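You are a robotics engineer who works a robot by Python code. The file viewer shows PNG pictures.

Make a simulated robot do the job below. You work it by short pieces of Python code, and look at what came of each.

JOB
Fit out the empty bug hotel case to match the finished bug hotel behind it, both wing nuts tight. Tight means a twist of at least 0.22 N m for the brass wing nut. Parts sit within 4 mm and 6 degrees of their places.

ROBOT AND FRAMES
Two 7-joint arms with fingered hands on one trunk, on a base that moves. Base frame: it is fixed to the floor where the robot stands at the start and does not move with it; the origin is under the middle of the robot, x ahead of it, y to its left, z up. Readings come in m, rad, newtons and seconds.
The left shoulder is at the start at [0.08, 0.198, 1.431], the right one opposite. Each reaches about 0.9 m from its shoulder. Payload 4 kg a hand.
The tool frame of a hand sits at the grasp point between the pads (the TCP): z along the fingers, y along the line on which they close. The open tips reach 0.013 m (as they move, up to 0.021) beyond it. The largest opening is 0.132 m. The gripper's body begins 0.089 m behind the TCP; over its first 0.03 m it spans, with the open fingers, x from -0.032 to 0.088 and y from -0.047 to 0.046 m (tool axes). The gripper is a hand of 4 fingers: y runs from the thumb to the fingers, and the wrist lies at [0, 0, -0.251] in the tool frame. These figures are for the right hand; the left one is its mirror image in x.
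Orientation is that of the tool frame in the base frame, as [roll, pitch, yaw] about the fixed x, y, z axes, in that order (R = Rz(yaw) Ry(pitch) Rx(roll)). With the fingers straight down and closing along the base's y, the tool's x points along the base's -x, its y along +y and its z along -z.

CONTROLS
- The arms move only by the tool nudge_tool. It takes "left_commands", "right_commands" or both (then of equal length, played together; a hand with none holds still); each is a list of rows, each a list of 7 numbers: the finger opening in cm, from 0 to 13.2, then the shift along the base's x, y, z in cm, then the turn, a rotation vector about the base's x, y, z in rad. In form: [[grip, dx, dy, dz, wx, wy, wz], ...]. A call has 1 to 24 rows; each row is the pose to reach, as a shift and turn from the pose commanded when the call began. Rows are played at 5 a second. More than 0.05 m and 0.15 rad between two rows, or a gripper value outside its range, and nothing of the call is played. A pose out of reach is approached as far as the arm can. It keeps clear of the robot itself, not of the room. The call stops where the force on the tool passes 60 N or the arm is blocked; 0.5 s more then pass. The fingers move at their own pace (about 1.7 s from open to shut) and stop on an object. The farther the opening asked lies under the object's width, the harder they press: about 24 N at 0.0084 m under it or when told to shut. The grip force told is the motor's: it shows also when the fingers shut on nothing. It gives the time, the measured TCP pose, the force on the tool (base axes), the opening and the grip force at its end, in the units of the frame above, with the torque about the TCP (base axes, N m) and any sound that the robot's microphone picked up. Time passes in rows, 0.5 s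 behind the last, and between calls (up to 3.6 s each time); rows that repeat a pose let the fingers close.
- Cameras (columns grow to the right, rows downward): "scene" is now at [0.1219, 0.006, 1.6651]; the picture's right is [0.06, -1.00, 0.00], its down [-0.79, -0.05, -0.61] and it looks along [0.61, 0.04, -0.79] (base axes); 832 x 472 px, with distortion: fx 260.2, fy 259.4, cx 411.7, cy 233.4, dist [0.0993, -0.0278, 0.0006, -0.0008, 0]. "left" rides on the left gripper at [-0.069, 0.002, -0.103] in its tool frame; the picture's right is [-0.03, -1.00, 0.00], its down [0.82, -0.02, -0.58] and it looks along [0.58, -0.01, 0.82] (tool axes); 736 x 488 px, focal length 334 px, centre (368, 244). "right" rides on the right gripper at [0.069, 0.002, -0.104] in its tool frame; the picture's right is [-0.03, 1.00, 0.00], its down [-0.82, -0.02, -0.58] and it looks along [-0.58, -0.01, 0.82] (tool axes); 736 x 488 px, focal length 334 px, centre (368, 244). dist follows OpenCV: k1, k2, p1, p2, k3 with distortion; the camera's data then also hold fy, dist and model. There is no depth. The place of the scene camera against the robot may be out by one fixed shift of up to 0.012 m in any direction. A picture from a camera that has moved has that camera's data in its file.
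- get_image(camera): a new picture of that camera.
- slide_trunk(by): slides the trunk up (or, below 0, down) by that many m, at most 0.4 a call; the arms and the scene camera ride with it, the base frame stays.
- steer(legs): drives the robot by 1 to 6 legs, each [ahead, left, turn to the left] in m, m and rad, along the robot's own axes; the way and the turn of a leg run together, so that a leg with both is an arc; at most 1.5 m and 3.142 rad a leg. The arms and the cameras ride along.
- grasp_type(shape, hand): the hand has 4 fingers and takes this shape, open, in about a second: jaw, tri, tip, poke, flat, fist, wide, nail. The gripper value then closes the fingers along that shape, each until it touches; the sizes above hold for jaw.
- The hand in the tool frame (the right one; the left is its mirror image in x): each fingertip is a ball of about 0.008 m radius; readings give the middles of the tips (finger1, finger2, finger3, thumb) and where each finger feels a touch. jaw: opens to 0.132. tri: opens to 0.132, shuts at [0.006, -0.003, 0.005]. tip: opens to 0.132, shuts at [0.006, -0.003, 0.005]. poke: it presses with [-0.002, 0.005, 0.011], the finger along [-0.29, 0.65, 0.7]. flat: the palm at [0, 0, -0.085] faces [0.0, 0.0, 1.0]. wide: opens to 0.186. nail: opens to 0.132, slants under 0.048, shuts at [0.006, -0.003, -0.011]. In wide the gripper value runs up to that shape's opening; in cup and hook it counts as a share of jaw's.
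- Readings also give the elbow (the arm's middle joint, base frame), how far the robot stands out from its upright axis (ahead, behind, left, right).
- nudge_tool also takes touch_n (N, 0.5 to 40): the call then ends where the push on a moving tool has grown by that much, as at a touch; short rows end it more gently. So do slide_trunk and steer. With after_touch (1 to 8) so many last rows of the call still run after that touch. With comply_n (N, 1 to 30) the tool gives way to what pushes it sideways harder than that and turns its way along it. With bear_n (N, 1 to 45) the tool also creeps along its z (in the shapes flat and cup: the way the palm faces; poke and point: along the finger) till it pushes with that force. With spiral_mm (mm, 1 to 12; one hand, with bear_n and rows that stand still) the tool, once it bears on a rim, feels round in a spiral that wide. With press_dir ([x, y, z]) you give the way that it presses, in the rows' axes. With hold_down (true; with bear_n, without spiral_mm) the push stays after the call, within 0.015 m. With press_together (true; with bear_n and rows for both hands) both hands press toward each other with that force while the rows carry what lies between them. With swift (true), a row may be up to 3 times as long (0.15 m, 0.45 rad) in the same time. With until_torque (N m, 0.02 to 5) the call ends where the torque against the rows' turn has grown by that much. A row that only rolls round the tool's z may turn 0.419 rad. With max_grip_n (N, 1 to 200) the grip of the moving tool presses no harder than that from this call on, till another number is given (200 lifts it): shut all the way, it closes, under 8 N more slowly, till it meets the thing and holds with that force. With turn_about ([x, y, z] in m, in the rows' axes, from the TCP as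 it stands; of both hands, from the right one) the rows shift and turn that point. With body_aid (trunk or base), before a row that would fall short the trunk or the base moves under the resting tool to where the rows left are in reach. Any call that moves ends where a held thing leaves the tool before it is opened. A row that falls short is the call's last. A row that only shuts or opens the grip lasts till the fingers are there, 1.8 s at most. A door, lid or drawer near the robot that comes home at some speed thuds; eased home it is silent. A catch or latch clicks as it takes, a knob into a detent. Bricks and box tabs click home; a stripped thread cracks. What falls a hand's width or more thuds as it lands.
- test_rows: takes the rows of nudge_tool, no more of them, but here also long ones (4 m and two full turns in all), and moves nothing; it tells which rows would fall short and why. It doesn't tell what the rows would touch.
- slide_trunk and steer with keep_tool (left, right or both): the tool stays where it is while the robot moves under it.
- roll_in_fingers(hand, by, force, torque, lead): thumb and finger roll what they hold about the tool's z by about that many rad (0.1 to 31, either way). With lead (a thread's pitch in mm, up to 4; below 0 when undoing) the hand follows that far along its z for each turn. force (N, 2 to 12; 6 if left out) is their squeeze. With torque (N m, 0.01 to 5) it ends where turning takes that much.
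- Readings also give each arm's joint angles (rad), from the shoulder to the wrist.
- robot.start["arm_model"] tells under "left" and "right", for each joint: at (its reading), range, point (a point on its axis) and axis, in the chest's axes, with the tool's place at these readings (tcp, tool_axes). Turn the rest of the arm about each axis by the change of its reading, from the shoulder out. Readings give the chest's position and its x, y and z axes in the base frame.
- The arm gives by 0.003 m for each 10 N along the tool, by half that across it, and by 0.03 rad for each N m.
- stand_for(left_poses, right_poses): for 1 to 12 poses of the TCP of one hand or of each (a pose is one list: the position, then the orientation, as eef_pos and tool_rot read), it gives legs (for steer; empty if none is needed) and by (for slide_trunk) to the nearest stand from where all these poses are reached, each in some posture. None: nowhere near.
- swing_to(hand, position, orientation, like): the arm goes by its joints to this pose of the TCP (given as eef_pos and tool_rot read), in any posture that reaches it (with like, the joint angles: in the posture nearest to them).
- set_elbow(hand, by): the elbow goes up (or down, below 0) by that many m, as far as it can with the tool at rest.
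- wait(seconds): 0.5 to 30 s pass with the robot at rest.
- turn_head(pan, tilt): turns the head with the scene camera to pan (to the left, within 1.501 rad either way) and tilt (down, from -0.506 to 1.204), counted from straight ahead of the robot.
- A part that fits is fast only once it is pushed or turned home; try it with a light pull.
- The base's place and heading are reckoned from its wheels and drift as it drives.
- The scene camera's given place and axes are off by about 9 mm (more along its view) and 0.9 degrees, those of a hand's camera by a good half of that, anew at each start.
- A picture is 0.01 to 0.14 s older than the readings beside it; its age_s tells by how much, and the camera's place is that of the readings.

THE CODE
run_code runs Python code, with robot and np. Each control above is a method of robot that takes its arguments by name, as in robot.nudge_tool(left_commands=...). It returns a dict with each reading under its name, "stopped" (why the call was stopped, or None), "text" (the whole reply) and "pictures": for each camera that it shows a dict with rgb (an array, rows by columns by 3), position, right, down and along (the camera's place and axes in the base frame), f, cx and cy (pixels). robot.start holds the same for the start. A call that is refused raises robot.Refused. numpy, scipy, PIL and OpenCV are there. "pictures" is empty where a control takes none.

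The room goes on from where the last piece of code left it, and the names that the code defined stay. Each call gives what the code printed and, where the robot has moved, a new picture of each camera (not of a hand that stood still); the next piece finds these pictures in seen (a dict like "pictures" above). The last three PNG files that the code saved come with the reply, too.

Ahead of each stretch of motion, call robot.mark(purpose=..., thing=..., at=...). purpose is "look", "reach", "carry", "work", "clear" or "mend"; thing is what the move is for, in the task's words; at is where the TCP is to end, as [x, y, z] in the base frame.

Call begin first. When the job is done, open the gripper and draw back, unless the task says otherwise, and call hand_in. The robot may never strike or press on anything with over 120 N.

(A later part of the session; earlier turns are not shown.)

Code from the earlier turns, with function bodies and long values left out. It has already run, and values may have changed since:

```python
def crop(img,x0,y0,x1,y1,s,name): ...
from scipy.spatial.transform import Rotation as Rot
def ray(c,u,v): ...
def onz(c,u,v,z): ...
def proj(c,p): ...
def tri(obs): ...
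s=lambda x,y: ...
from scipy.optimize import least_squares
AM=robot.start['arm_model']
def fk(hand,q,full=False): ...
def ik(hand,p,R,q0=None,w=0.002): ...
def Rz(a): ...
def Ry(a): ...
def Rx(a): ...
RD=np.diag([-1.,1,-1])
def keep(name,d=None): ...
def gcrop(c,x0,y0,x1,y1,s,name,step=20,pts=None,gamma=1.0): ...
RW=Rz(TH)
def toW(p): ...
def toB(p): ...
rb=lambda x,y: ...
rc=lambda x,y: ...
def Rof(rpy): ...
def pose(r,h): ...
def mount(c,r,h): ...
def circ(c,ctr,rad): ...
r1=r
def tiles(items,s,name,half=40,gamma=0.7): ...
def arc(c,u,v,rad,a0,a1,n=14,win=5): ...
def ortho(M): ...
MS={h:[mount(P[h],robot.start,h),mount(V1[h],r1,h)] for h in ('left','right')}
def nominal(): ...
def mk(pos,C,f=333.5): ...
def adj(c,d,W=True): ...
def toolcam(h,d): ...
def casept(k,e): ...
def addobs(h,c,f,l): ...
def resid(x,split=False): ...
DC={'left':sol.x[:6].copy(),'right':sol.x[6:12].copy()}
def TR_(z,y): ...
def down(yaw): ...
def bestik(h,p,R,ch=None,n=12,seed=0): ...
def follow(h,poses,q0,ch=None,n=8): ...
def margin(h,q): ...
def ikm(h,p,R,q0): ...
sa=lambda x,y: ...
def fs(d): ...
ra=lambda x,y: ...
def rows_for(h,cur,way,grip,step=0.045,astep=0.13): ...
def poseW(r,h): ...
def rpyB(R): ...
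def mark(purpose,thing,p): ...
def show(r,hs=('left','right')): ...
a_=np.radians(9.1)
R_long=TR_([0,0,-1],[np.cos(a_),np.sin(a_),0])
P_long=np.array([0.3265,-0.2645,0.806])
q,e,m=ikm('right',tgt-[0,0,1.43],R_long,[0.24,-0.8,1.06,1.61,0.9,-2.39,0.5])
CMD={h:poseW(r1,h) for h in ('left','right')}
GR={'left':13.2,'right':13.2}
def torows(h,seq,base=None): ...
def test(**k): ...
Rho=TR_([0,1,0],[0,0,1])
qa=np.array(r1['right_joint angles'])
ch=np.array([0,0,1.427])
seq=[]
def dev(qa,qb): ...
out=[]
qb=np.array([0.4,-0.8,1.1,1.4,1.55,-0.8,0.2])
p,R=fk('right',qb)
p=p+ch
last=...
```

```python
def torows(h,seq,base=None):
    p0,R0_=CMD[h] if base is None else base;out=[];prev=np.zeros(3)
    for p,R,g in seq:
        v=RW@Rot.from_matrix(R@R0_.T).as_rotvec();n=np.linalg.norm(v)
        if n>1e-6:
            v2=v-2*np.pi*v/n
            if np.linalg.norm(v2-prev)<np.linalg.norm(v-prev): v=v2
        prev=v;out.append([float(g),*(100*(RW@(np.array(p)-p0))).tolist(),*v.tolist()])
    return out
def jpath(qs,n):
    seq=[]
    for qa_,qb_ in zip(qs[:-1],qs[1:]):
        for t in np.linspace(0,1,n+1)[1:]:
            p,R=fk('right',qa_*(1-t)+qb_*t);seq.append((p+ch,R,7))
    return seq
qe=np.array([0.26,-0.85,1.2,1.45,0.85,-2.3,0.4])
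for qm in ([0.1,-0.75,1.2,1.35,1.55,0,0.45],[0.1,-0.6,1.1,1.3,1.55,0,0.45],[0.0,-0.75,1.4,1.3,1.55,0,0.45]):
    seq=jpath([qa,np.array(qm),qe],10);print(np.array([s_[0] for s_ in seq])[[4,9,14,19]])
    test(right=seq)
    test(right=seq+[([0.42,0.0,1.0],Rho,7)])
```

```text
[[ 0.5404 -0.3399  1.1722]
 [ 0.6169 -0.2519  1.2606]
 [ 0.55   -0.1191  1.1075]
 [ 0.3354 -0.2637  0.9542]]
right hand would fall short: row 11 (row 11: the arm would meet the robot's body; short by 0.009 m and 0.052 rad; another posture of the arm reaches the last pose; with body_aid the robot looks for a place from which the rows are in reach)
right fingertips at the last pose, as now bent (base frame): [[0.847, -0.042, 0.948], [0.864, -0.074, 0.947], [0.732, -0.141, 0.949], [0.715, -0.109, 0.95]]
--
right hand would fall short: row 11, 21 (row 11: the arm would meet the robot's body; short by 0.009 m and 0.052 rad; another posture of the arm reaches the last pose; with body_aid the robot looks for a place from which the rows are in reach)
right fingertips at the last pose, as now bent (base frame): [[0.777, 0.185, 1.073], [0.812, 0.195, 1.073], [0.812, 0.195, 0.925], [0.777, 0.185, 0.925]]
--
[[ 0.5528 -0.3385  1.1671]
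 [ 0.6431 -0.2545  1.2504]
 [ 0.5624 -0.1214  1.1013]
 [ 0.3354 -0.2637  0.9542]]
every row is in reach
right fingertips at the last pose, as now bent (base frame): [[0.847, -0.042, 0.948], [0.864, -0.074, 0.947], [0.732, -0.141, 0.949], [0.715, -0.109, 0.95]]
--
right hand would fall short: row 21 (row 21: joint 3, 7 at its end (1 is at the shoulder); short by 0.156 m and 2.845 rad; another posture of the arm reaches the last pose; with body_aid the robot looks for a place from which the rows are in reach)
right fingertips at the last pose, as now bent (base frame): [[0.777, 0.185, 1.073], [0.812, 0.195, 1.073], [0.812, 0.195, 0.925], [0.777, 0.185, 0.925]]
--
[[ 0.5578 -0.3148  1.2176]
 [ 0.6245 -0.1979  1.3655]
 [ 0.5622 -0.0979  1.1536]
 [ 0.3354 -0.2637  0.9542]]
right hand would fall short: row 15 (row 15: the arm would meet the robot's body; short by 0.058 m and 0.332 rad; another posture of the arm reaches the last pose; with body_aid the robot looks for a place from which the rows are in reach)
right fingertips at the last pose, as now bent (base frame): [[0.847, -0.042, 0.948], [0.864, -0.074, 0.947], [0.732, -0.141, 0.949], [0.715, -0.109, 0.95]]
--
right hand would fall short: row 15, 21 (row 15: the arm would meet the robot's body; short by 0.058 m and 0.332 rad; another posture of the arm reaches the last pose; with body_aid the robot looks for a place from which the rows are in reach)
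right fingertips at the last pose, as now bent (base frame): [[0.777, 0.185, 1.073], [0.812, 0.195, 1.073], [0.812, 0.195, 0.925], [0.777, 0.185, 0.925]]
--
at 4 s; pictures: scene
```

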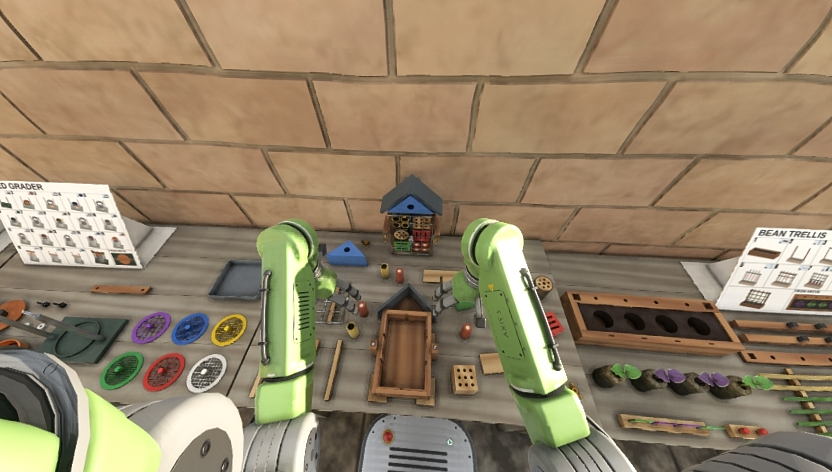

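```python
def lin(a,b,n):
    rv=Rot.from_matrix(b[1]@a[1].T).as_rotvec()
    return [(np.array(a[0])*(1-t)+np.array(b[0])*t,Rot.from_rotvec(rv*t).as_matrix()@a[1],a[2]*(1-t)+b[2]*t) for t in np.linspace(0,1,n+1)[1:]]
qm=np.array([0.1,-0.55,1.05,1.28,1.55,0,0.45])
pe=np.array([0.3265,-0.2645,0.96]);qe,e,m=ikm('right',pe-ch,R_long,np.array([0.26,-0.7,0.9,1.6,0.85,-2.3,0.4]));print(qe,e,m)
seq=jpath([qa,qm,qe],8)
test(right=seq+lin(seq[-1],([0.44,0.0,1.0],Rho,7),8))
test(right=seq+lin(seq[-1],([0.44,0.0,1.05],Rho,7),8))
full=jpath([qa,qm,qe],12)
st=[(np.linalg.norm(b[0]-a[0]).round(3),np.linalg.norm(Rot.from_matrix(b[1]@a[1].T).as_rotvec()).round(2)) for a,b in zip(full[:-1],full[1:])];print(np.array(st).T)
print(np.array([s_[0] for s_ in full]).T)
```

```text
[ 0.2627 -0.7409  0.9475  1.694   0.9421 -2.4446  0.5209] 9.508734354566238e-14 0.41106544511568877
every row is in reach
right fingertips at the last pose, as now bent (base frame): [[0.797, 0.191, 1.073], [0.831, 0.201, 1.073], [0.831, 0.201, 0.925], [0.796, 0.191, 0.925]]
--
every row is in reach
right fingertips at the last pose, as now bent (base frame): [[0.797, 0.191, 1.123], [0.831, 0.201, 1.123], [0.831, 0.201, 0.975], [0.796, 0.191, 0.975]]
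--
[[0.063 0.059 0.055 0.05  0.044 0.038 0.033 0.029 0.027 0.028 0.031 0.037 0.038 0.039 0.041 0.044 0.046 0.049 0.051 0.054 0.056 0.058 0.059]
 [0.24  0.24  0.24  0.24  0.24  0.24  0.24  0.24  0.24  0.24  0.24  0.22  0.22  0.22  0.22  0.22  0.22  0.22  0.22  0.22  0.22  0.22  0.22 ]]
[[ 0.4088  0.4424  0.4741  0.5037  0.5309  0.556   0.5788  0.5995  0.6176  0.6329  0.6446  0.6518  0.6471  0.6376  0.6236  0.605   0.582   0.5548  0.5236
   0.4889  0.451   0.4108  0.3689  0.3265]
 [-0.15   -0.2034 -0.2508 -0.2901 -0.3195 -0.3381 -0.3455 -0.3422 -0.3296 -0.3093 -0.2838 -0.2554 -0.2187 -0.1841 -0.1542 -0.1311 -0.1164 -0.1113 -0.1162
  -0.1311 -0.1549 -0.1864 -0.2237 -0.2645]
 [ 1.0524  1.0591  1.0756  1.0998  1.129   1.1602  1.1902  1.2162  1.2353  1.2457  1.2457  1.2348  1.233   1.2211  1.2001  1.1716  1.1375  1.1005  1.0631
   1.0281  0.9982  0.9757  0.9625  0.96  ]]
at 4 s; pictures: scene
```

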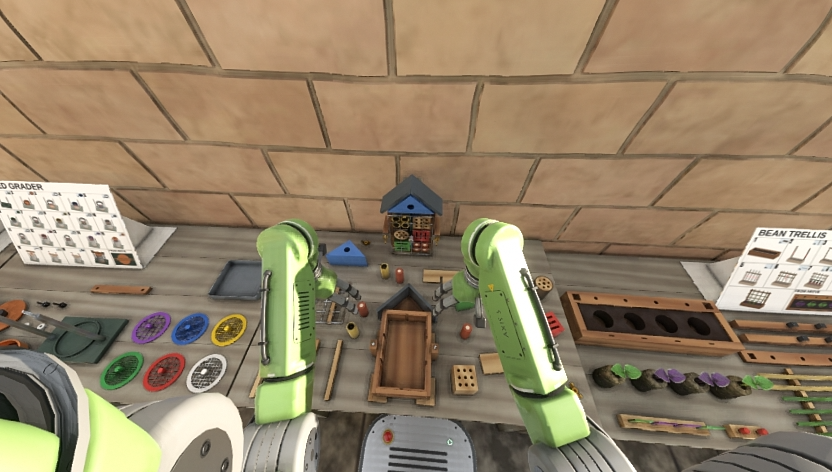

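```python
def play(left=None,right=None,quiet=False,**kw):
    global last
    k={}
    if left is not None and right is not None:
        n=max(len(left),len(right));left=left+[left[-1]]*(n-len(left));right=right+[right[-1]]*(n-len(right))
    for h,s_ in (('left',left),('right',right)):
        if s_ is not None: k[h+'_commands']=torows(h,s_)
    r=robot.nudge_tool(**k,**kw);last=r
    for h,s_ in (('left',left),('right',right)):
        if s_ is None: continue
        GR[h]=s_[-1][2];p,R=poseW(r,h);tp,tR=np.array(s_[-1][0],float),s_[-1][1]
        dp=p-tp;dr=Rot.from_matrix(R@tR.T).as_rotvec()
        if r['stopped'] or np.linalg.norm(dp)>0.006 or np.linalg.norm(dr)>0.04 or 'bear_n' in kw or 'comply_n' in kw: CMD[h]=(p,R)
        else: CMD[h]=(tp,tR)
        if not quiet: print(' ',h,'off mm',(dp*1000).round(1),'mrad',(dr*1000).round(1))
    if not quiet: show(r,[h for h,s_ in (('left',left),('right',right)) if s_ is not None])
    return r
full=[(p,R,max(6.6,13.2-0.9*(i+1))) for i,(p,R,g) in enumerate(full)];full[-1]=(pe,R_long,6.6)
Lw=np.array([0.38,0.14,1.07]);p0=CMD['left'][0]
lseq=[(p0+(Lw-p0)*t,down(np.pi*t),13.2-9.2*min(1,2*t)) for t in np.linspace(0,1,25)[1:]]
test(left=lseq,right=full)
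mark('reach','long divider',P_long+[0,0,0.007])
r=play(left=lseq,right=full,swift=True)
```

```text
every row is in reach
left fingertips at the last pose, as now bent (base frame): [[0.722, 0.233, 1.065], [0.757, 0.243, 1.065], [0.715, 0.385, 1.065], [0.68, 0.375, 1.065]]
right fingertips at the last pose, as now bent (base frame): [[0.84, -0.047, 0.954], [0.856, -0.079, 0.954], [0.722, -0.143, 0.954], [0.707, -0.11, 0.954]]
--
  left off mm [ 1.5 21.2 -9.6] mrad [  -1.3    1.4 -578. ]
  right off mm [180.8 139.4  83.2] mrad [ 733.4 -565.3 -377.2]
t 8.6 stopped: stopped in row 21 (right hand): the arm was blocked (upper arm on the robot's body); the commanded pose is now the measured one chest [0.0016 0.0017 1.4234]
  left [0.3815 0.1612 1.0604] z [-0.002 -0.001 -1.   ] y [-0.546 -0.838  0.002] w 0.0393 gf 0.0 F [-0.1  0.9 -0.9] T [-0.02 -0.03 -0.02] q [-0.12 -0.8   1.51  1.35  1.88  2.83 -0.15]
  right [ 0.5073 -0.1251  1.0432] z [ 0.603  0.519 -0.606] y [ 0.798 -0.393  0.457] w 0.0656 gf 0.1 F [-0.3 -0.1 -0.7] T [-0.01  0.   -0.03] q [ 0.21 -0.73  1.07  1.5   1.16 -1.5   0.45]
  > left joints allow a turn about the tool's z of: [2.967, -3.142]
  > right joints allow a turn about the tool's z of: [0.0, -3.665]
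  > the right upper arm leant on something, up to 69 N
  > hardest press of base, trunk or arm so far: 69 N
  > stops so far: 1
  > stopped in row 21 (right hand): the arm was blocked (upper arm on the robot's body); the commanded pose is now the measured one
at 9 s; hardest press of base, trunk or arm so far: 69 N; pictures: scene, right, left
```

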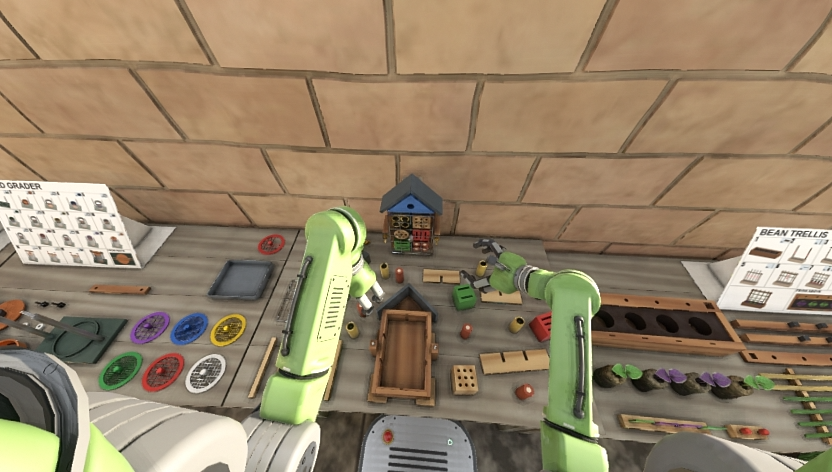

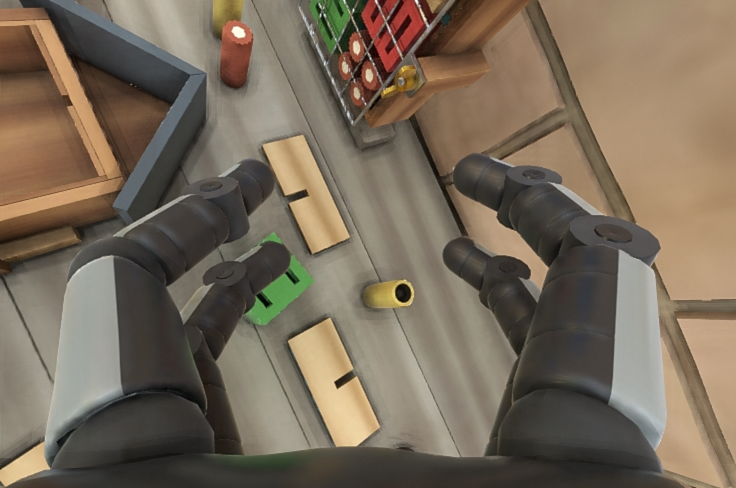

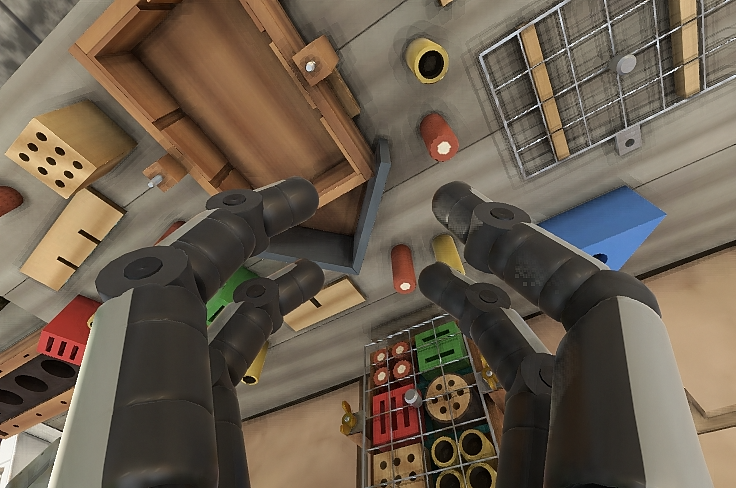

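```python
V2=keep('2');r2=last
for h in ('left','right'): MS[h].append(mount(V2[h],r2,h))
gcrop(V2['left'],325,300,520,488,7,'a.png',gamma=0.7)
gcrop(V2['left'],460,0,736,290,4,'b.png')
tR=toolcam('right',DC['right']);tL=toolcam('left',DC['left'])
def onx(c,u,v,x):
    o,d=ray(c,u,v);return o+d*(x-o[0])/d[0]
print('R66 pip',onx(tR,615,235,0.030),'pip outer',onx(tR,661,252,0.028),'dip',onx(tR,532,176,0.028),'tip',onx(tR,477,177,0.018),'prox outer',onx(tR,655,280,0.020),onx(tR,667,430,0.02))
print('R132 pip',onx(tR,625,235,0.030),'pip outer',onx(tR,672,252,0.028),'dip',onx(tR,597,177,0.028))
print('L39 pip',onx(tL,143,268,-0.030),'pip outer',onx(tL,95,285,-0.028),'dip',onx(tL,235,201,-0.028),'tip',onx(tL,296,200,-0.018))
print(r2['right_fingertips'],r2['left_fingertips'])
```

```text
R66 pip [ 0.03    0.053  -0.0523] pip outer [ 0.028   0.0608 -0.0557] dip [ 0.028   0.0502 -0.0181] tip [0.018  0.0417 0.0043] prox outer [ 0.02    0.0638 -0.0551] [ 0.02    0.0441 -0.086 ]
R132 pip [ 0.03    0.055  -0.0524] pip outer [ 0.028   0.0629 -0.0558] dip [ 0.028   0.068  -0.0199]
L39 pip [-0.03    0.0474 -0.047 ] pip outer [-0.028   0.0557 -0.0501] dip [-0.028   0.0402 -0.0146] tip [-0.018   0.0275  0.0057]
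[[0.0177, 0.0407, 0.0048], [-0.0181, 0.0413, 0.0042], [-0.0187, -0.0406, 0.0055], [0.0178, -0.0407, 0.0044]] [[-0.0177, 0.0274, 0.005], [0.0178, 0.0278, 0.0056], [0.0178, -0.027, 0.0048], [-0.0183, -0.028, 0.0044]]
at 9 s; hardest press of base, trunk or arm so far: 69 N; pictures: a.png, b.png
```

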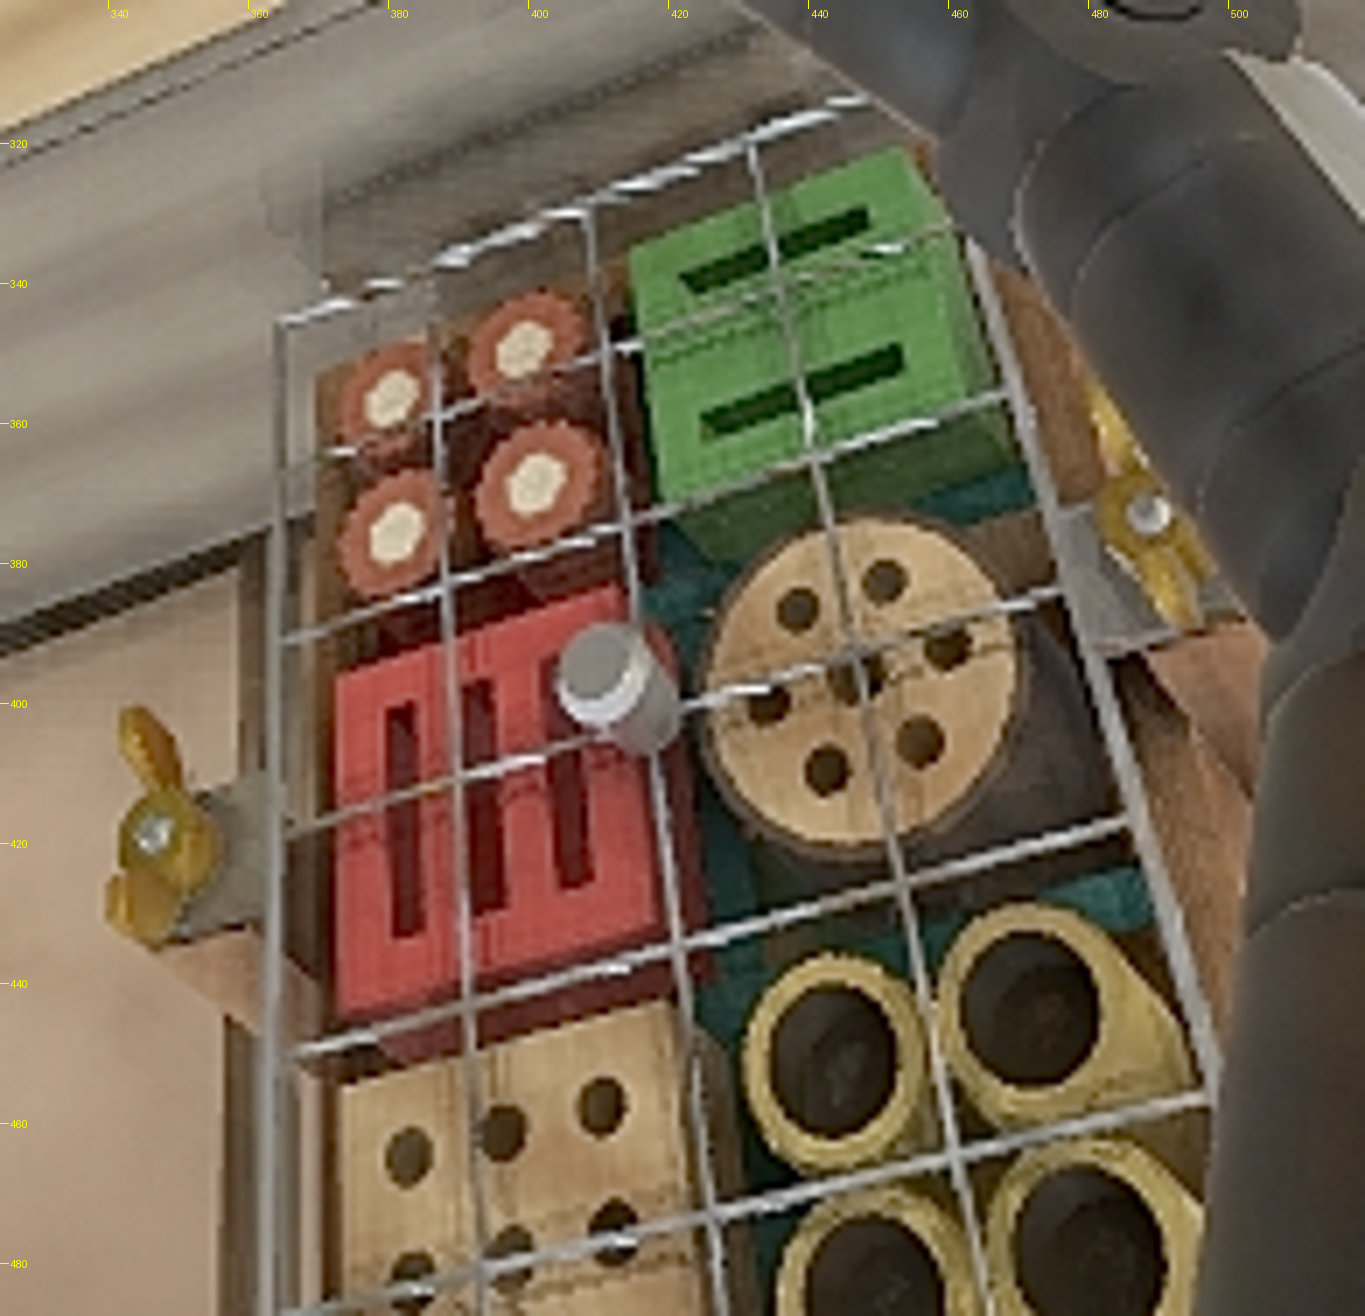

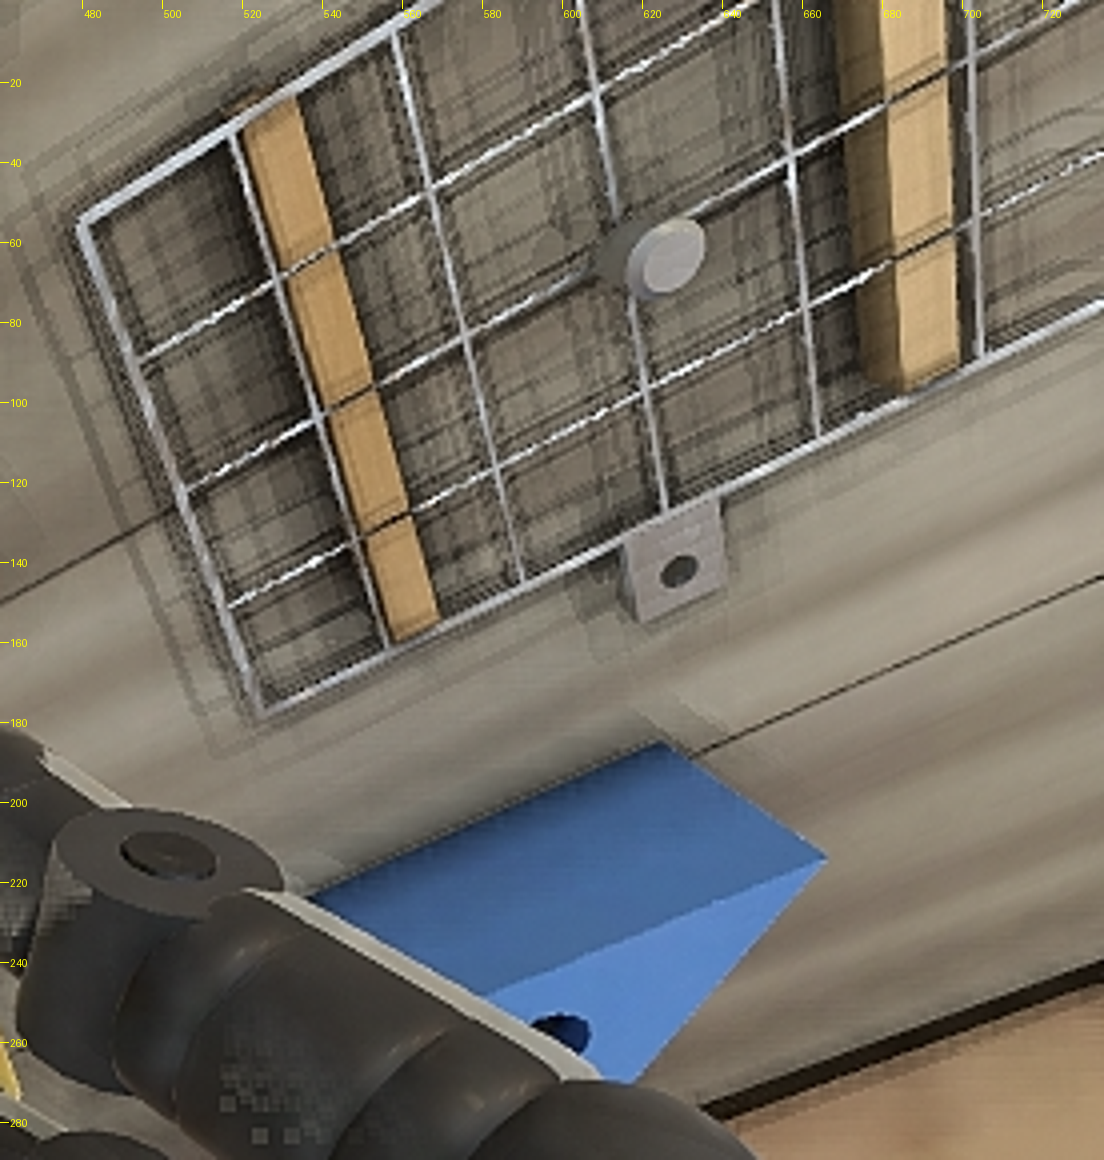

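```python
def ik_q2(h,p,R,q2,q0):
    lo,hi=np.array(AM[h]['range']).T;q0=np.clip(q0,lo+.01,hi-.01)
    def f(q):
        P_,RR=fk(h,q);return np.r_[P_-p,0.2*Rot.from_matrix(RR@R.T).as_rotvec(),0.05*(q[1]-q2)]
    r_=least_squares(f,q0,bounds=(lo,hi),max_nfev=60);return r_.x,np.linalg.norm(f(r_.x)[:6])
ch=np.array([0,0,1.4234]);qn=np.array(r2['right_joint angles'])
Ld=np.array([-np.sin(a_),np.cos(a_),0]);G_long=P_long-0.033*Ld
for nm,p,R in (('now',)+CMD['right'],('hover',G_long+[0,0,0.12],R_long),('grip',G_long+[0,0,0.007],R_long)):
    for q2 in (-0.75,-0.55,-0.35,-0.15):
        q,e=ik_q2('right',p-ch,R,q2,qn);print(nm,q.round(2),round(e,4),(fk('right',q,True)[2][[2,3]]+ch).round(3).tolist())
print(r2['right_elbow'],r2['text'])
```

```text
now [ 0.21 -0.75  1.11  1.46  1.16 -1.47  0.44] 0.0 [[-0.033, -0.175, 1.301], [0.057, -0.193, 1.156]]
now [ 0.21 -0.55  0.77  1.7   1.17 -1.58  0.55] 0.0 [[-0.007, -0.18, 1.28], [0.063, -0.195, 1.124]]
now [ 0.21 -0.35  0.42  1.93  1.2  -1.65  0.63] 0.0 [[0.022, -0.186, 1.266], [0.07, -0.196, 1.101]]
now [ 0.21 -0.15  0.06  2.14  1.21 -1.7   0.68] 0.0 [[0.054, -0.193, 1.258], [0.074, -0.197, 1.087]]
hover [ 0.37 -0.75  1.03  1.5   0.79 -2.23  0.26] 0.0 [[-0.028, -0.156, 1.301], [0.047, -0.185, 1.149]]
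hover [ 0.37 -0.55  0.68  1.75  0.91 -2.4   0.38] 0.0 [[-0.003, -0.166, 1.28], [0.051, -0.187, 1.119]]
hover [ 0.37 -0.35  0.33  1.97  1.02 -2.55  0.49] 0.0 [[0.025, -0.177, 1.266], [0.056, -0.189, 1.097]]
hover [ 0.37 -0.15 -0.04  2.18  1.1  -2.64  0.56] 0.0 [[0.055, -0.189, 1.258], [0.059, -0.19, 1.086]]
grip [ 0.37 -0.75  1.11  1.02  0.5  -1.66 -0.03] 0.0 [[-0.028, -0.156, 1.301], [0.059, -0.19, 1.156]]
grip [ 0.37 -0.55  0.68  1.38  0.57 -1.83  0.04] 0.0 [[-0.003, -0.166, 1.28], [0.05, -0.187, 1.118]]
grip [ 0.37 -0.35  0.28  1.66  0.63 -1.93  0.09] 0.0 [[0.025, -0.177, 1.266], [0.047, -0.185, 1.096]]
grip [ 0.37 -0.15 -0.12  1.88  0.65 -1.98  0.12] 0.0 [[0.055, -0.189, 1.258], [0.046, -0.185, 1.086]]
[0.503, -0.0995, 1.1525] clock: 8.6
left_eef_pos: [0.713, 0.3289, 1.0604]
left_tool_rot: [3.14, 0.001, -0.29]
left_force: [-0.3, 0.8, -0.9]
left_wrist_torque: [-0.01, -0.03, -0.02]
left_gripper_width: 0.0393
left_gripper_force: 0.0
left_shape: jaw
left_fingertips: [[-0.0177, 0.0274, 0.005], [0.0178, 0.0278, 0.0056], [0.0178, -0.027, 0.0048], [-0.0183, -0.028, 0.0044]]
left_joint angles: [-0.122, -0.805, 1.506, 1.349, 1.878, 2.827, -0.147]
left_elbow: [0.4304, 0.2798, 1.2025]
right_eef_pos: [0.9149, 0.0901, 1.0432]
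right_tool_rot: [2.495, -0.709, 1.858]
right_force: [-0.3, -0.2, -0.7]
right_wrist_torque: [-0.01, 0.0, -0.03]
right_gripper_width: 0.0656
right_gripper_force: 0.1
right_shape: jaw
right_fingertips: [[0.0177, 0.0407, 0.0048], [-0.0181, 0.0413, 0.0042], [-0.0187, -0.0406, 0.0055], [0.0178, -0.0407, 0.0044]]
right_joint angles: [0.211, -0.733, 1.068, 1.497, 1.162, -1.496, 0.45]
right_elbow: [0.503, -0.0995, 1.1525]
left joints allow a turn about the tool's z of: [2.967, -3.142]
right joints allow a turn about the tool's z of: [0.0, -3.665]
the right upper arm leant on something, up to 69 N
trunk travel left (down, up): [-0.833, 0.007]
robot x, y, heading: [0.3973, 0.0665, 0.287]
stands out: [0.554, 0.275, 0.275, 0.309]
chest position: [0.394, 0.0681, 1.4234]
chest axes: [[0.9591, 0.2832, -0.0009], [-0.2832, 0.9591, 0.0001], [0.0009, 0.0001, 1.0]]
head pan, tilt: [0.063, 0.909]
hardest press of base, trunk or arm so far: 69 N
stops so far: 1
stopped in row 21 (right hand): the arm was blocked (upper arm on the robot's body); the commanded pose is now the measured one
at 9 s; hardest press of base, trunk or arm so far: 69 N; pictures: none, as the robot has not moved
```

```python
mark('mend','right upper arm clear of the body',CMD['right'][0])
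r=robot.set_elbow(hand='right',by=-0.045);last=r;show(r,['right'])
def seg(a,b,v=0.04,w=0.13,nmin=1):
    n=max(nmin,int(np.ceil(np.linalg.norm(np.array(b[0])-a[0])/v)),int(np.ceil(np.linalg.norm(Rot.from_matrix(b[1]@a[1].T).as_rotvec())/w)))
    return lin(a,b,n)
def cur(h): return (CMD[h][0],CMD[h][1],GR[h])
def path(h,*ways,v=0.04,w=0.13):
    a=cur(h);out=[]
    for b in ways:
        b=(np.array(b[0],float),b[1],a[2] if len(b)<3 else b[2]);out+=seg(a,b,v,w);a=b
    return out
GR['right']=6.6;GR['left']=4.0
sq=path('right',(G_long+[0,0,0.11],R_long,6.6),v=0.03);test(right=sq)
```

```text
t 9.5 stopped: None chest [0.0017 0.0018 1.4232]
  right [ 0.5073 -0.1251  1.0427] z [ 0.602  0.518 -0.607] y [ 0.798 -0.391  0.457] w 0.0656 gf 0.0 F [-0.1  0.  -0.3] T [-0.05  0.01  0.  ] q [ 0.21 -0.73  1.07  1.5   1.16 -1.5   0.45]
  > the right upper arm leant on something, up to 42 N
  > hardest press of base, trunk or arm so far: 69 N
  > stops so far: 1
every row is in reach
right fingertips at the last pose, as now bent (base frame): [[0.824, -0.091, 0.912], [0.839, -0.123, 0.912], [0.765, -0.159, 0.912], [0.75, -0.127, 0.912]]
--
at 10 s; hardest press of base, trunk or arm so far: 69 N; pictures: scene
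```

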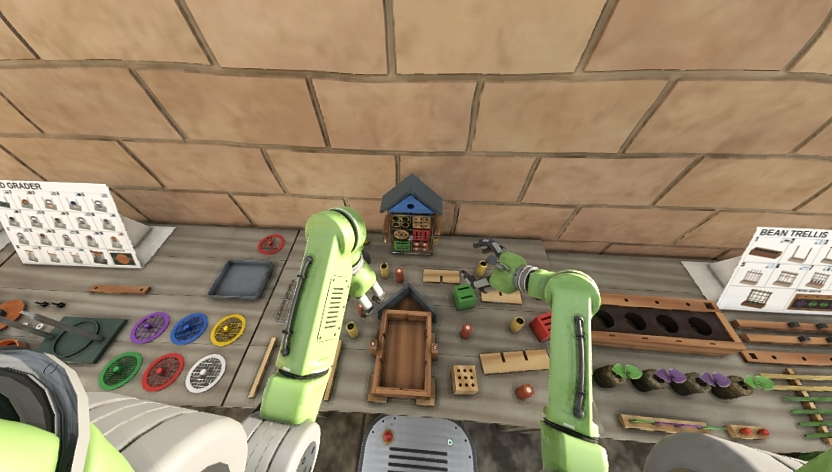

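```python
p1=np.array([0.47,-0.22,0.97])
sq=path('right',(p1,R_long,6.6),v=0.03,w=0.12)
for s_ in sq: print((s_[0]-0.251*s_[1][:,2]).round(3),end=' ')
test(right=sq)
r=play(right=sq)
```

```text
[ 0.367 -0.259  1.206] [ 0.379 -0.26   1.216] [ 0.392 -0.259  1.224] [ 0.405 -0.256  1.229] [ 0.419 -0.252  1.233] [ 0.432 -0.246  1.234] [ 0.445 -0.238  1.232] [ 0.458 -0.23   1.228] [ 0.47  -0.22   1.221] every row is in reach
right fingertips at the last pose, as now bent (base frame): [[0.934, 0.022, 0.966], [0.95, -0.01, 0.966], [0.876, -0.046, 0.966], [0.861, -0.013, 0.966]]
--
  right off mm [-1.  -0.7  0.4] mrad [ 6.2 -0.6 -1.6]
t 12.3 stopped: None chest [0.0031 0.0004 1.4238]
  right [ 0.469  -0.2207  0.9704] z [ 0.001  0.006 -1.   ] y [0.988 0.157 0.002] w 0.0656 gf 0.0 F [ 1.1  0.1 -1.5] T [ 0.02  0.05 -0.02] q [ 0.06 -0.39  1.22  1.    0.85 -2.3   0.62]
  > right joints allow a turn about the tool's z of: [2.443, -4.014]
  > the right upper arm leant on something, up to 45 N
  > hardest press of base, trunk or arm so far: 69 N
  > stops so far: 1
at 12 s; hardest press of base, trunk or arm so far: 69 N; pictures: scene, right
```

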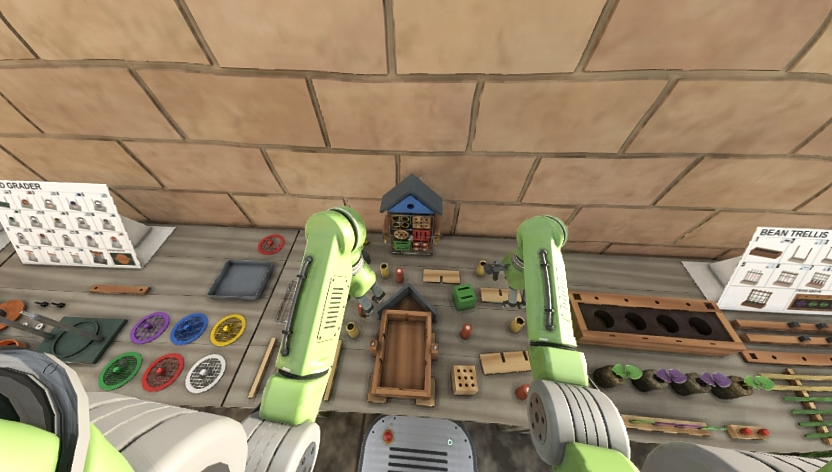

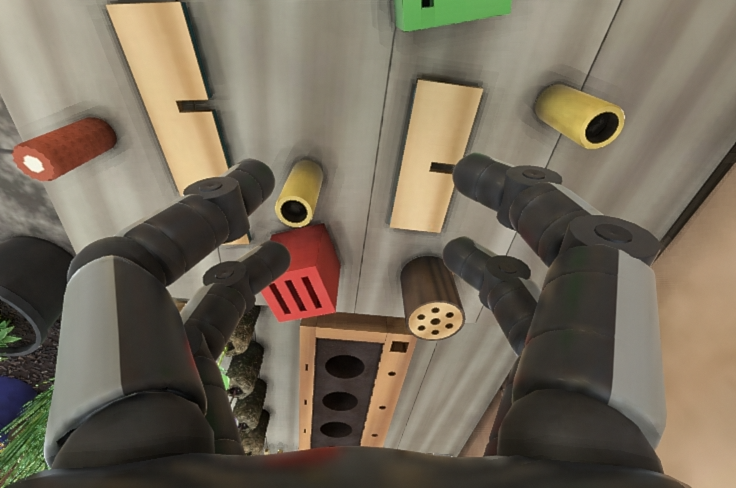

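```python
V3=keep('3');r3_=last;MS['right'].append(mount(V3['right'],last,'right'))
c=adj(V3['right'],DC['right'])
print('r4',onz(c,34,163,.867),'y4',onz(c,294,210,.867),'y3',onz(c,603,128,.867),'log',onz(c,436,321,.867))
print('divB',[onz(c,*p,.806) for p in [(419,79),(483,88),(441,234),(391,228)]],'long',[onz(c,*p,.806) for p in [(107,4),(181,1),(175,101),(177,112),(249,243)]])
mark('reach','long divider',G_long+[0,0,0.007])
r=robot.set_elbow(hand='right',by=-0.07);last=r;show(r,['right'])
```

```text
r4 [ 0.2504 -0.2632  0.867 ] y4 [ 0.4235 -0.2766  0.867 ] y3 [ 0.6156 -0.1922  0.867 ] log [ 0.5551 -0.3781  0.867 ]
divB [array([ 0.5046, -0.1879,  0.806 ]), array([ 0.554 , -0.1877,  0.806 ]), array([ 0.556 , -0.3207,  0.806 ]), array([ 0.5061, -0.3202,  0.806 ])] long [array([ 0.2876, -0.1702,  0.806 ]), array([ 0.3372, -0.1622,  0.806 ]), array([ 0.3207, -0.2275,  0.806 ]), array([ 0.3206, -0.2357,  0.806 ]), array([ 0.3678, -0.3564,  0.806 ])]
t 13.6 stopped: None chest [ 0.0035 -0.      1.4207]
  right [ 0.4689 -0.2207  0.9705] z [ 0.001  0.006 -1.   ] y [0.988 0.157 0.002] w 0.0656 gf 0.1 F [-0.5 -0.8  0.3] T [-0.    0.02  0.02] q [ 0.06 -0.38  1.19  1.04  0.87 -2.34  0.65]
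  > hardest press of base, trunk or arm so far: 69 N
  > stops so far: 1
at 14 s; hardest press of base, trunk or arm so far: 69 N; pictures: scene
```

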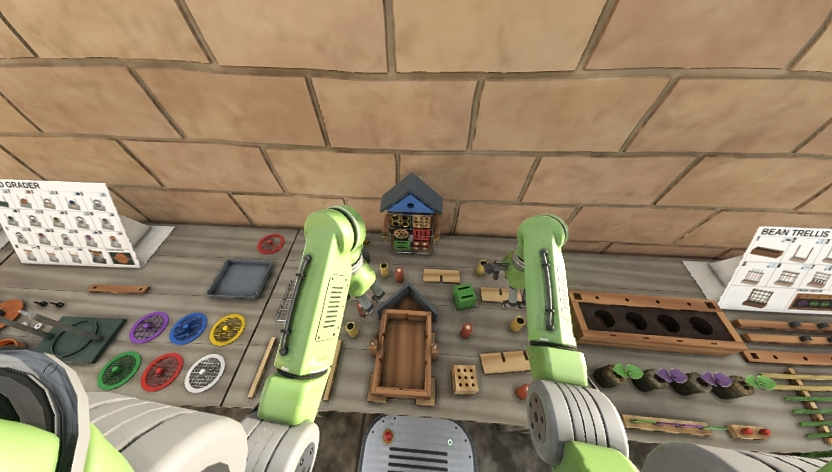

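```python
def chest(r=None): return toW((last if r is None else r)['chest position'])*[0,0,1]+[0.002,0.001,0]
def swing(h,p,R,q2,dry=False):
    global last
    qn=np.array(last[h+'_joint angles']);ch=chest();q,e=ik_q2(h,np.array(p)-ch,R,q2,qn)
    ps=np.array([fk(h,qn*(1-t)+q*t)[0]+ch for t in np.linspace(0,1,11)]);print('like',q.round(2),round(e,4),'min z',ps[:,2].min().round(3),'mid',ps[5])
    if dry or e>0.001: return
    r=robot.swing_to(hand=h,position=toB(p).tolist(),orientation=rpyB(R),like=q.tolist());last=r;CMD[h]=(np.array(p,float),R);show(r,[h]);return r
P_long=np.array([0.3268,-0.2638,0.806]);G_long=P_long-0.033*Ld
try: r=swing('right',G_long*[1,1,0]+[0,0,0.935],R_long,-0.25)
except robot.Refused as ex: print('refused',ex)
```

```text
like [ 0.38 -0.25  0.16  2.1   1.15 -2.71  0.62] 0.0 min z 0.933 mid [ 0.41   -0.2675  0.9392]
t 15.7 stopped: stopped (right hand): the arm was blocked (upper arm on the robot's body); the commanded pose is now the measured one chest [0.0031 0.     1.4163]
  right [ 0.348  -0.2942  0.9333] z [ 0.005  0.007 -1.   ] y [0.987 0.162 0.006] w 0.0656 gf 0.2 F [0.4 0.7 0.1] T [0.   0.   0.02] q [ 0.35 -0.77  1.13  1.44  0.82 -2.26  0.3 ]
  > the right upper arm leant on something, up to 75 N
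  > hardest press of base, trunk or arm so far: 74 N
  > stops so far: 2
  > stopped (right hand): the arm was blocked (upper arm on the robot's body); the commanded pose is now the measured one
at 16 s; hardest press of base, trunk or arm so far: 74 N; pictures: scene, right
```

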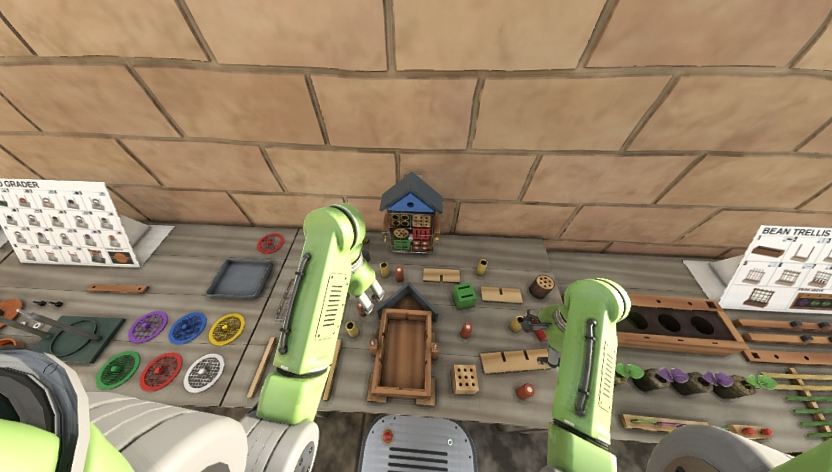

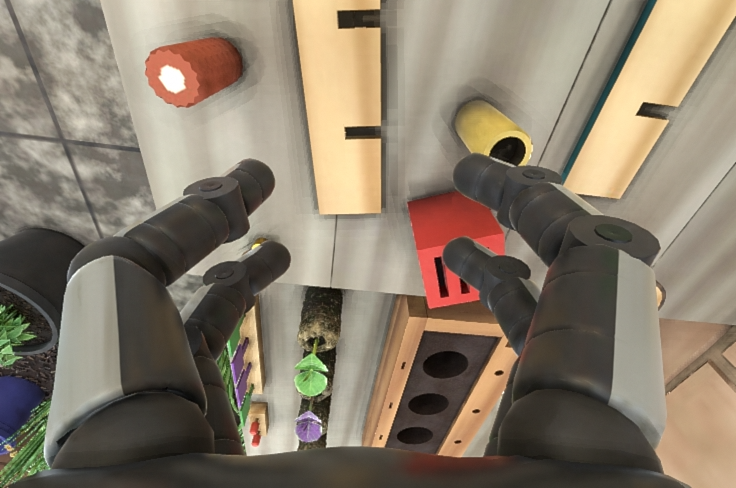

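```python
V4=keep('4');r4_=last;MS['right'].append(mount(V4['right'],last,'right'))
CMD['right']=poseW(last,'right')
mark('mend','right upper arm clear of the body',CMD['right'][0])
r=robot.steer(legs=[[-0.09,0,0]],keep_tool='right');last=r;show(r);print(r['robot x, y, heading'])
```

```text
t 18.0 stopped: None chest [-0.0859  0.0009  1.4158]
  left [0.2943 0.1608 1.0604] z [-0.002 -0.001 -1.   ] y [-0.548 -0.836  0.002] w 0.0393 gf 0.1 F [-0.2 -0.6  0.9] T [ 0.   -0.03  0.  ] q [-0.12 -0.83  1.57  1.32  1.88  2.82 -0.14]
  right [ 0.3489 -0.2933  0.9358] z [ 0.003  0.006 -1.   ] y [0.987 0.159 0.004] w 0.0656 gf 0.0 F [-0.4  0.   0.2] T [ 0.01 -0.03 -0.01] q [ 0.27 -0.43  1.1   1.12  0.81 -2.24  0.38]
  > the right upper arm leant on something, up to 60 N
  > hardest press of base, trunk or arm so far: 74 N
  > stops so far: 2
[0.3094, 0.0432, 0.284]
at 18 s; hardest press of base, trunk or arm so far: 74 N; pictures: scene, left
```

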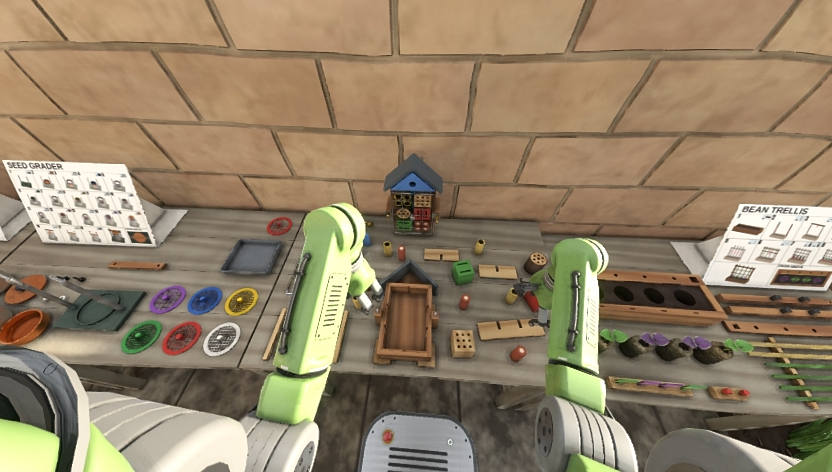

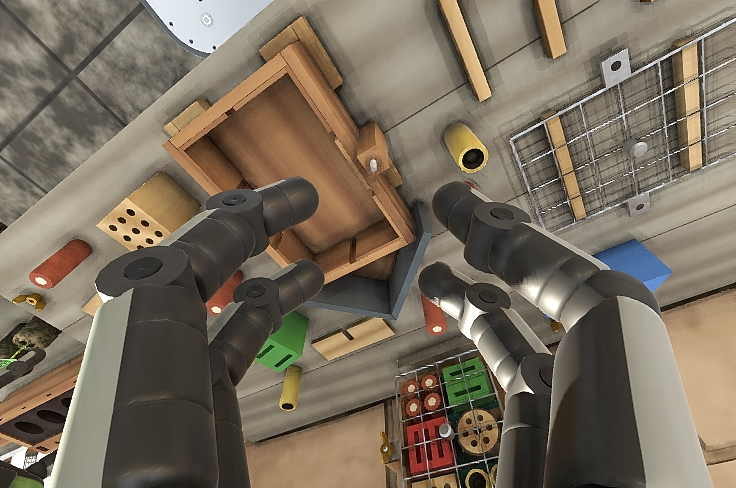

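```python
def snap(h):
    r=robot.get_image(camera=h);c=r['pictures'][h];return c,r
def camW(c,h): return adj(c,DC[h])
V5=keep('5');r5_=last;MS['left'].append(mount(V5['left'],last,'left'))
CMD['left']=poseW(last,'left');CMD['right']=poseW(last,'right')
c5,rr=snap('right');MS['right'].append(mount(c5,rr,'right'))
gcrop(c5,280,0,420,230,5,'a.png')
for nm,cc in (('before',V4['right']),('now',c5)):
    c=camW(cc,'right');print(nm,c['position'])
print([k for k in rr.keys()][:6])
```

```text
Traceback (most recent call last):
  File "code33", line 7, in <module>
    c5,rr=snap('right');MS['right'].append(mount(c5,rr,'right'))
                                           ~~~~~^^^^^^^^^^^^^^^
  File "code9", line 5, in mount
    p,R=pose(r,h); C=np.array([c['right'],c['down'],c['along']]).T
        ~~~~^^^^^
  File "code9", line 3, in pose
    def pose(r,h): return np.array(r[h+'_eef_pos']),Rof(r[h+'_tool_rot'])
                                   ~^^^^^^^^^^^^^^
KeyError: 'right_eef_pos'
at 18 s; hardest press of base, trunk or arm so far: 74 N; pictures: none, as the robot has not moved
```

```python
def snap(h): return robot.get_image(camera=h)['pictures'][h]
gcrop(c5,280,0,420,230,5,'a.png')
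for nm,cc in (('before',V4['right']),('now',c5)):
    c=camW(cc,'right');print(nm,c['position'])
for h in MS: print(h,np.array([p for p,C in MS[h]])*1000)
```

```text
before [ 0.3396 -0.2243  1.0442]
now [ 0.3414 -0.2244  1.0458]
left [[ -68.8883    0.4973 -104.1074]
 [ -67.811     1.4922 -104.667 ]
 [ -69.0133    3.1953 -102.7261]
 [ -68.6735    1.6676 -103.5289]]
right [[  68.401     1.7217 -105.099 ]
 [  70.474     2.189  -103.2013]
 [  70.1758    2.7825 -103.2319]
 [  70.1243    1.9704 -104.2781]
 [  70.7275    1.549  -105.0705]]
at 18 s; hardest press of base, trunk or arm so far: 74 N; pictures: a.png
```

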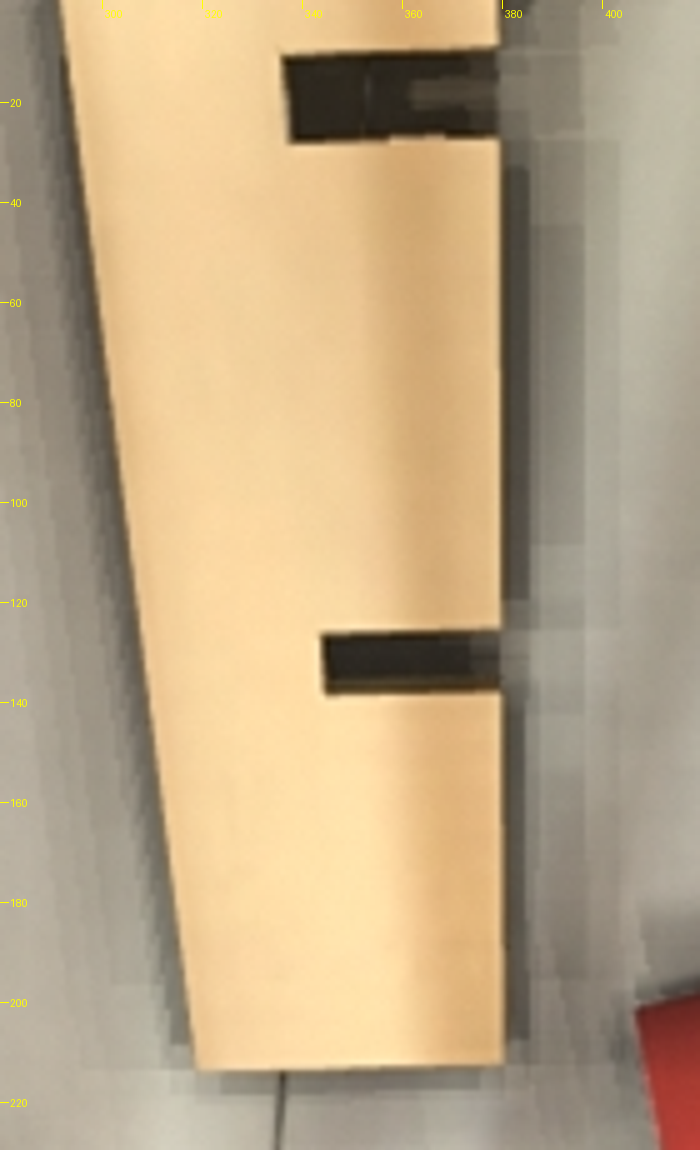

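```python
def px(x0,y0,s): return lambda x,y:(x0+x/s-.5,y0+y/s-.5)
f=px(280,0,5);c=camW(c5,'right')
for z in (0.806,):
    pts=np.array([onz(c,*f(*p),z) for p in [(60,0),(196,1070),(503,1064),(498,0),(281,57),(290,143),(320,634),(324,694),(500,629),(500,690)]]);print(pts)
    for a,b in ((1,0),(2,3)): d=pts[b]-pts[a];print(np.degrees(np.arctan2(-d[0],d[1])))
    print('width',np.linalg.norm(pts[1]-pts[2]),'slot pitch',np.linalg.norm((pts[4]+pts[5]-pts[6]-pts[7])/2))
    endm=(pts[1]+pts[2])/2;oth=(pts[0]+pts[3])/2;Ld=(oth-endm)/np.linalg.norm(oth-endm)
    sl=((pts[6]+pts[7])/2-endm)@Ld;print('slot from end',sl,'grip',endm+sl*Ld,'centre',endm+((pts[4:8].mean(0))-endm)@Ld*Ld)
print('r4',onz(c,171,79,.867))
```

```text
[[ 0.2965 -0.2247  0.806 ]
 [ 0.3192 -0.3654  0.806 ]
 [ 0.3692 -0.3576  0.806 ]
 [ 0.3469 -0.218   0.806 ]
 [ 0.3224 -0.2268  0.806 ]
 [ 0.3241 -0.2351  0.806 ]
 [ 0.333  -0.2926  0.806 ]
 [ 0.3344 -0.3009  0.806 ]
 [ 0.3581 -0.2885  0.806 ]
 [ 0.3594 -0.297   0.806 ]]
9.153401725523013
9.066782733149665
width 0.05062155726788269 slot pitch 0.0666065193644556
slot from end 0.06563161358610076 grip [ 0.3338 -0.2967  0.806 ] centre [ 0.3285 -0.2638  0.806 ]
r4 [ 0.2499 -0.2639  0.867 ]
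at 18 s; hardest press of base, trunk or arm so far: 74 N; pictures: none, as the robot has not moved
```

```python
def chest(r=None): return toW((last if r is None else r)['chest position'])
def j3(h,r=None):
    r=last if r is None else r;return fk(h,np.array(r[h+'_joint angles']),True)[2][2]
G=np.array([0.3336,-0.2964,0.0]);a_=np.radians(9.1)
mark('reach','long divider',G+[0,0,0.814])
sr=path('right',(G+[0,0,0.90],R_long,6.2),(G+[0,0,0.827],R_long,6.2),v=0.02)
sl=path('left',([0.31,0.13,1.06],down(np.pi),4.0),w=0.1)
r=play(left=sl,right=sr);print(j3('right'),j3('left'))
r=play(right=path('right',(G+[0,0,0.807],R_long),v=0.004),touch_n=3);print(j3('right'))
```

```text
left off mm [ 1.1 -0.4  1.2] mrad [3.6 3.  1. ]
  right off mm [ 2.2 -0.3 -2.5] mrad [-1.4  2.4 -0.6]
t 20.2 stopped: None chest [-0.0832  0.0015  1.4166]
  left [0.3111 0.1296 1.0612] z [-0.003  0.004 -1.   ] y [ 0.001 -1.    -0.004] w 0.0393 gf 0.1 F [-0.2 -0.  -0.8] T [ 0.02  0.   -0.02] q [-0.21 -0.72  1.53  1.25  1.83  2.88  0.47]
  right [ 0.3358 -0.2967  0.8245] z [-0.002 -0.001 -1.   ] y [ 0.988  0.158 -0.003] w 0.062 gf 0.0 F [ 1.   0.9 -0.1] T [0.02 0.03 0.  ] q [ 0.28 -0.34  0.82  1.06  0.59 -1.86  0.14]
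  > left joints allow a turn about the tool's z of: [3.665, -2.443]
  > right joints allow a turn about the tool's z of: [2.967, -3.142]
  > hardest press of base, trunk or arm so far: 74 N
  > stops so far: 2
[ 0.0243 -0.182  -0.1579] [-0.0293  0.2206 -0.1264]
  right off mm [ 0.2 -0.5  6.9] mrad [-1.4  2.4 -0.6]
t 21.6 stopped: stopped in row 5 (right hand): the force on the tool changed by as much as was asked; the commanded pose now lies on the row's line, as far along as the tool got chest [-0.083   0.0014  1.4166]
  right [ 0.3338 -0.2969  0.8139] z [-0.002 -0.001 -1.   ] y [ 0.988  0.158 -0.003] w 0.0622 gf 0.0 F [ 0.  -0.2 -0.2] T [-0.01 -0.01  0.01] q [ 0.28 -0.33  0.79  1.05  0.57 -1.82  0.13]
  > right joints allow a turn about the tool's z of: [2.967, -3.142]
  > hardest press of base, trunk or arm so far: 74 N
  > stops so far: 2
  > stopped in row 5 (right hand): the force on the tool changed by as much as was asked; the commanded pose now lies on the row's line, as far along as the tool got
[ 0.0261 -0.1826 -0.1586]
at 22 s; hardest press of base, trunk or arm so far: 74 N; pictures: scene, right, left
```

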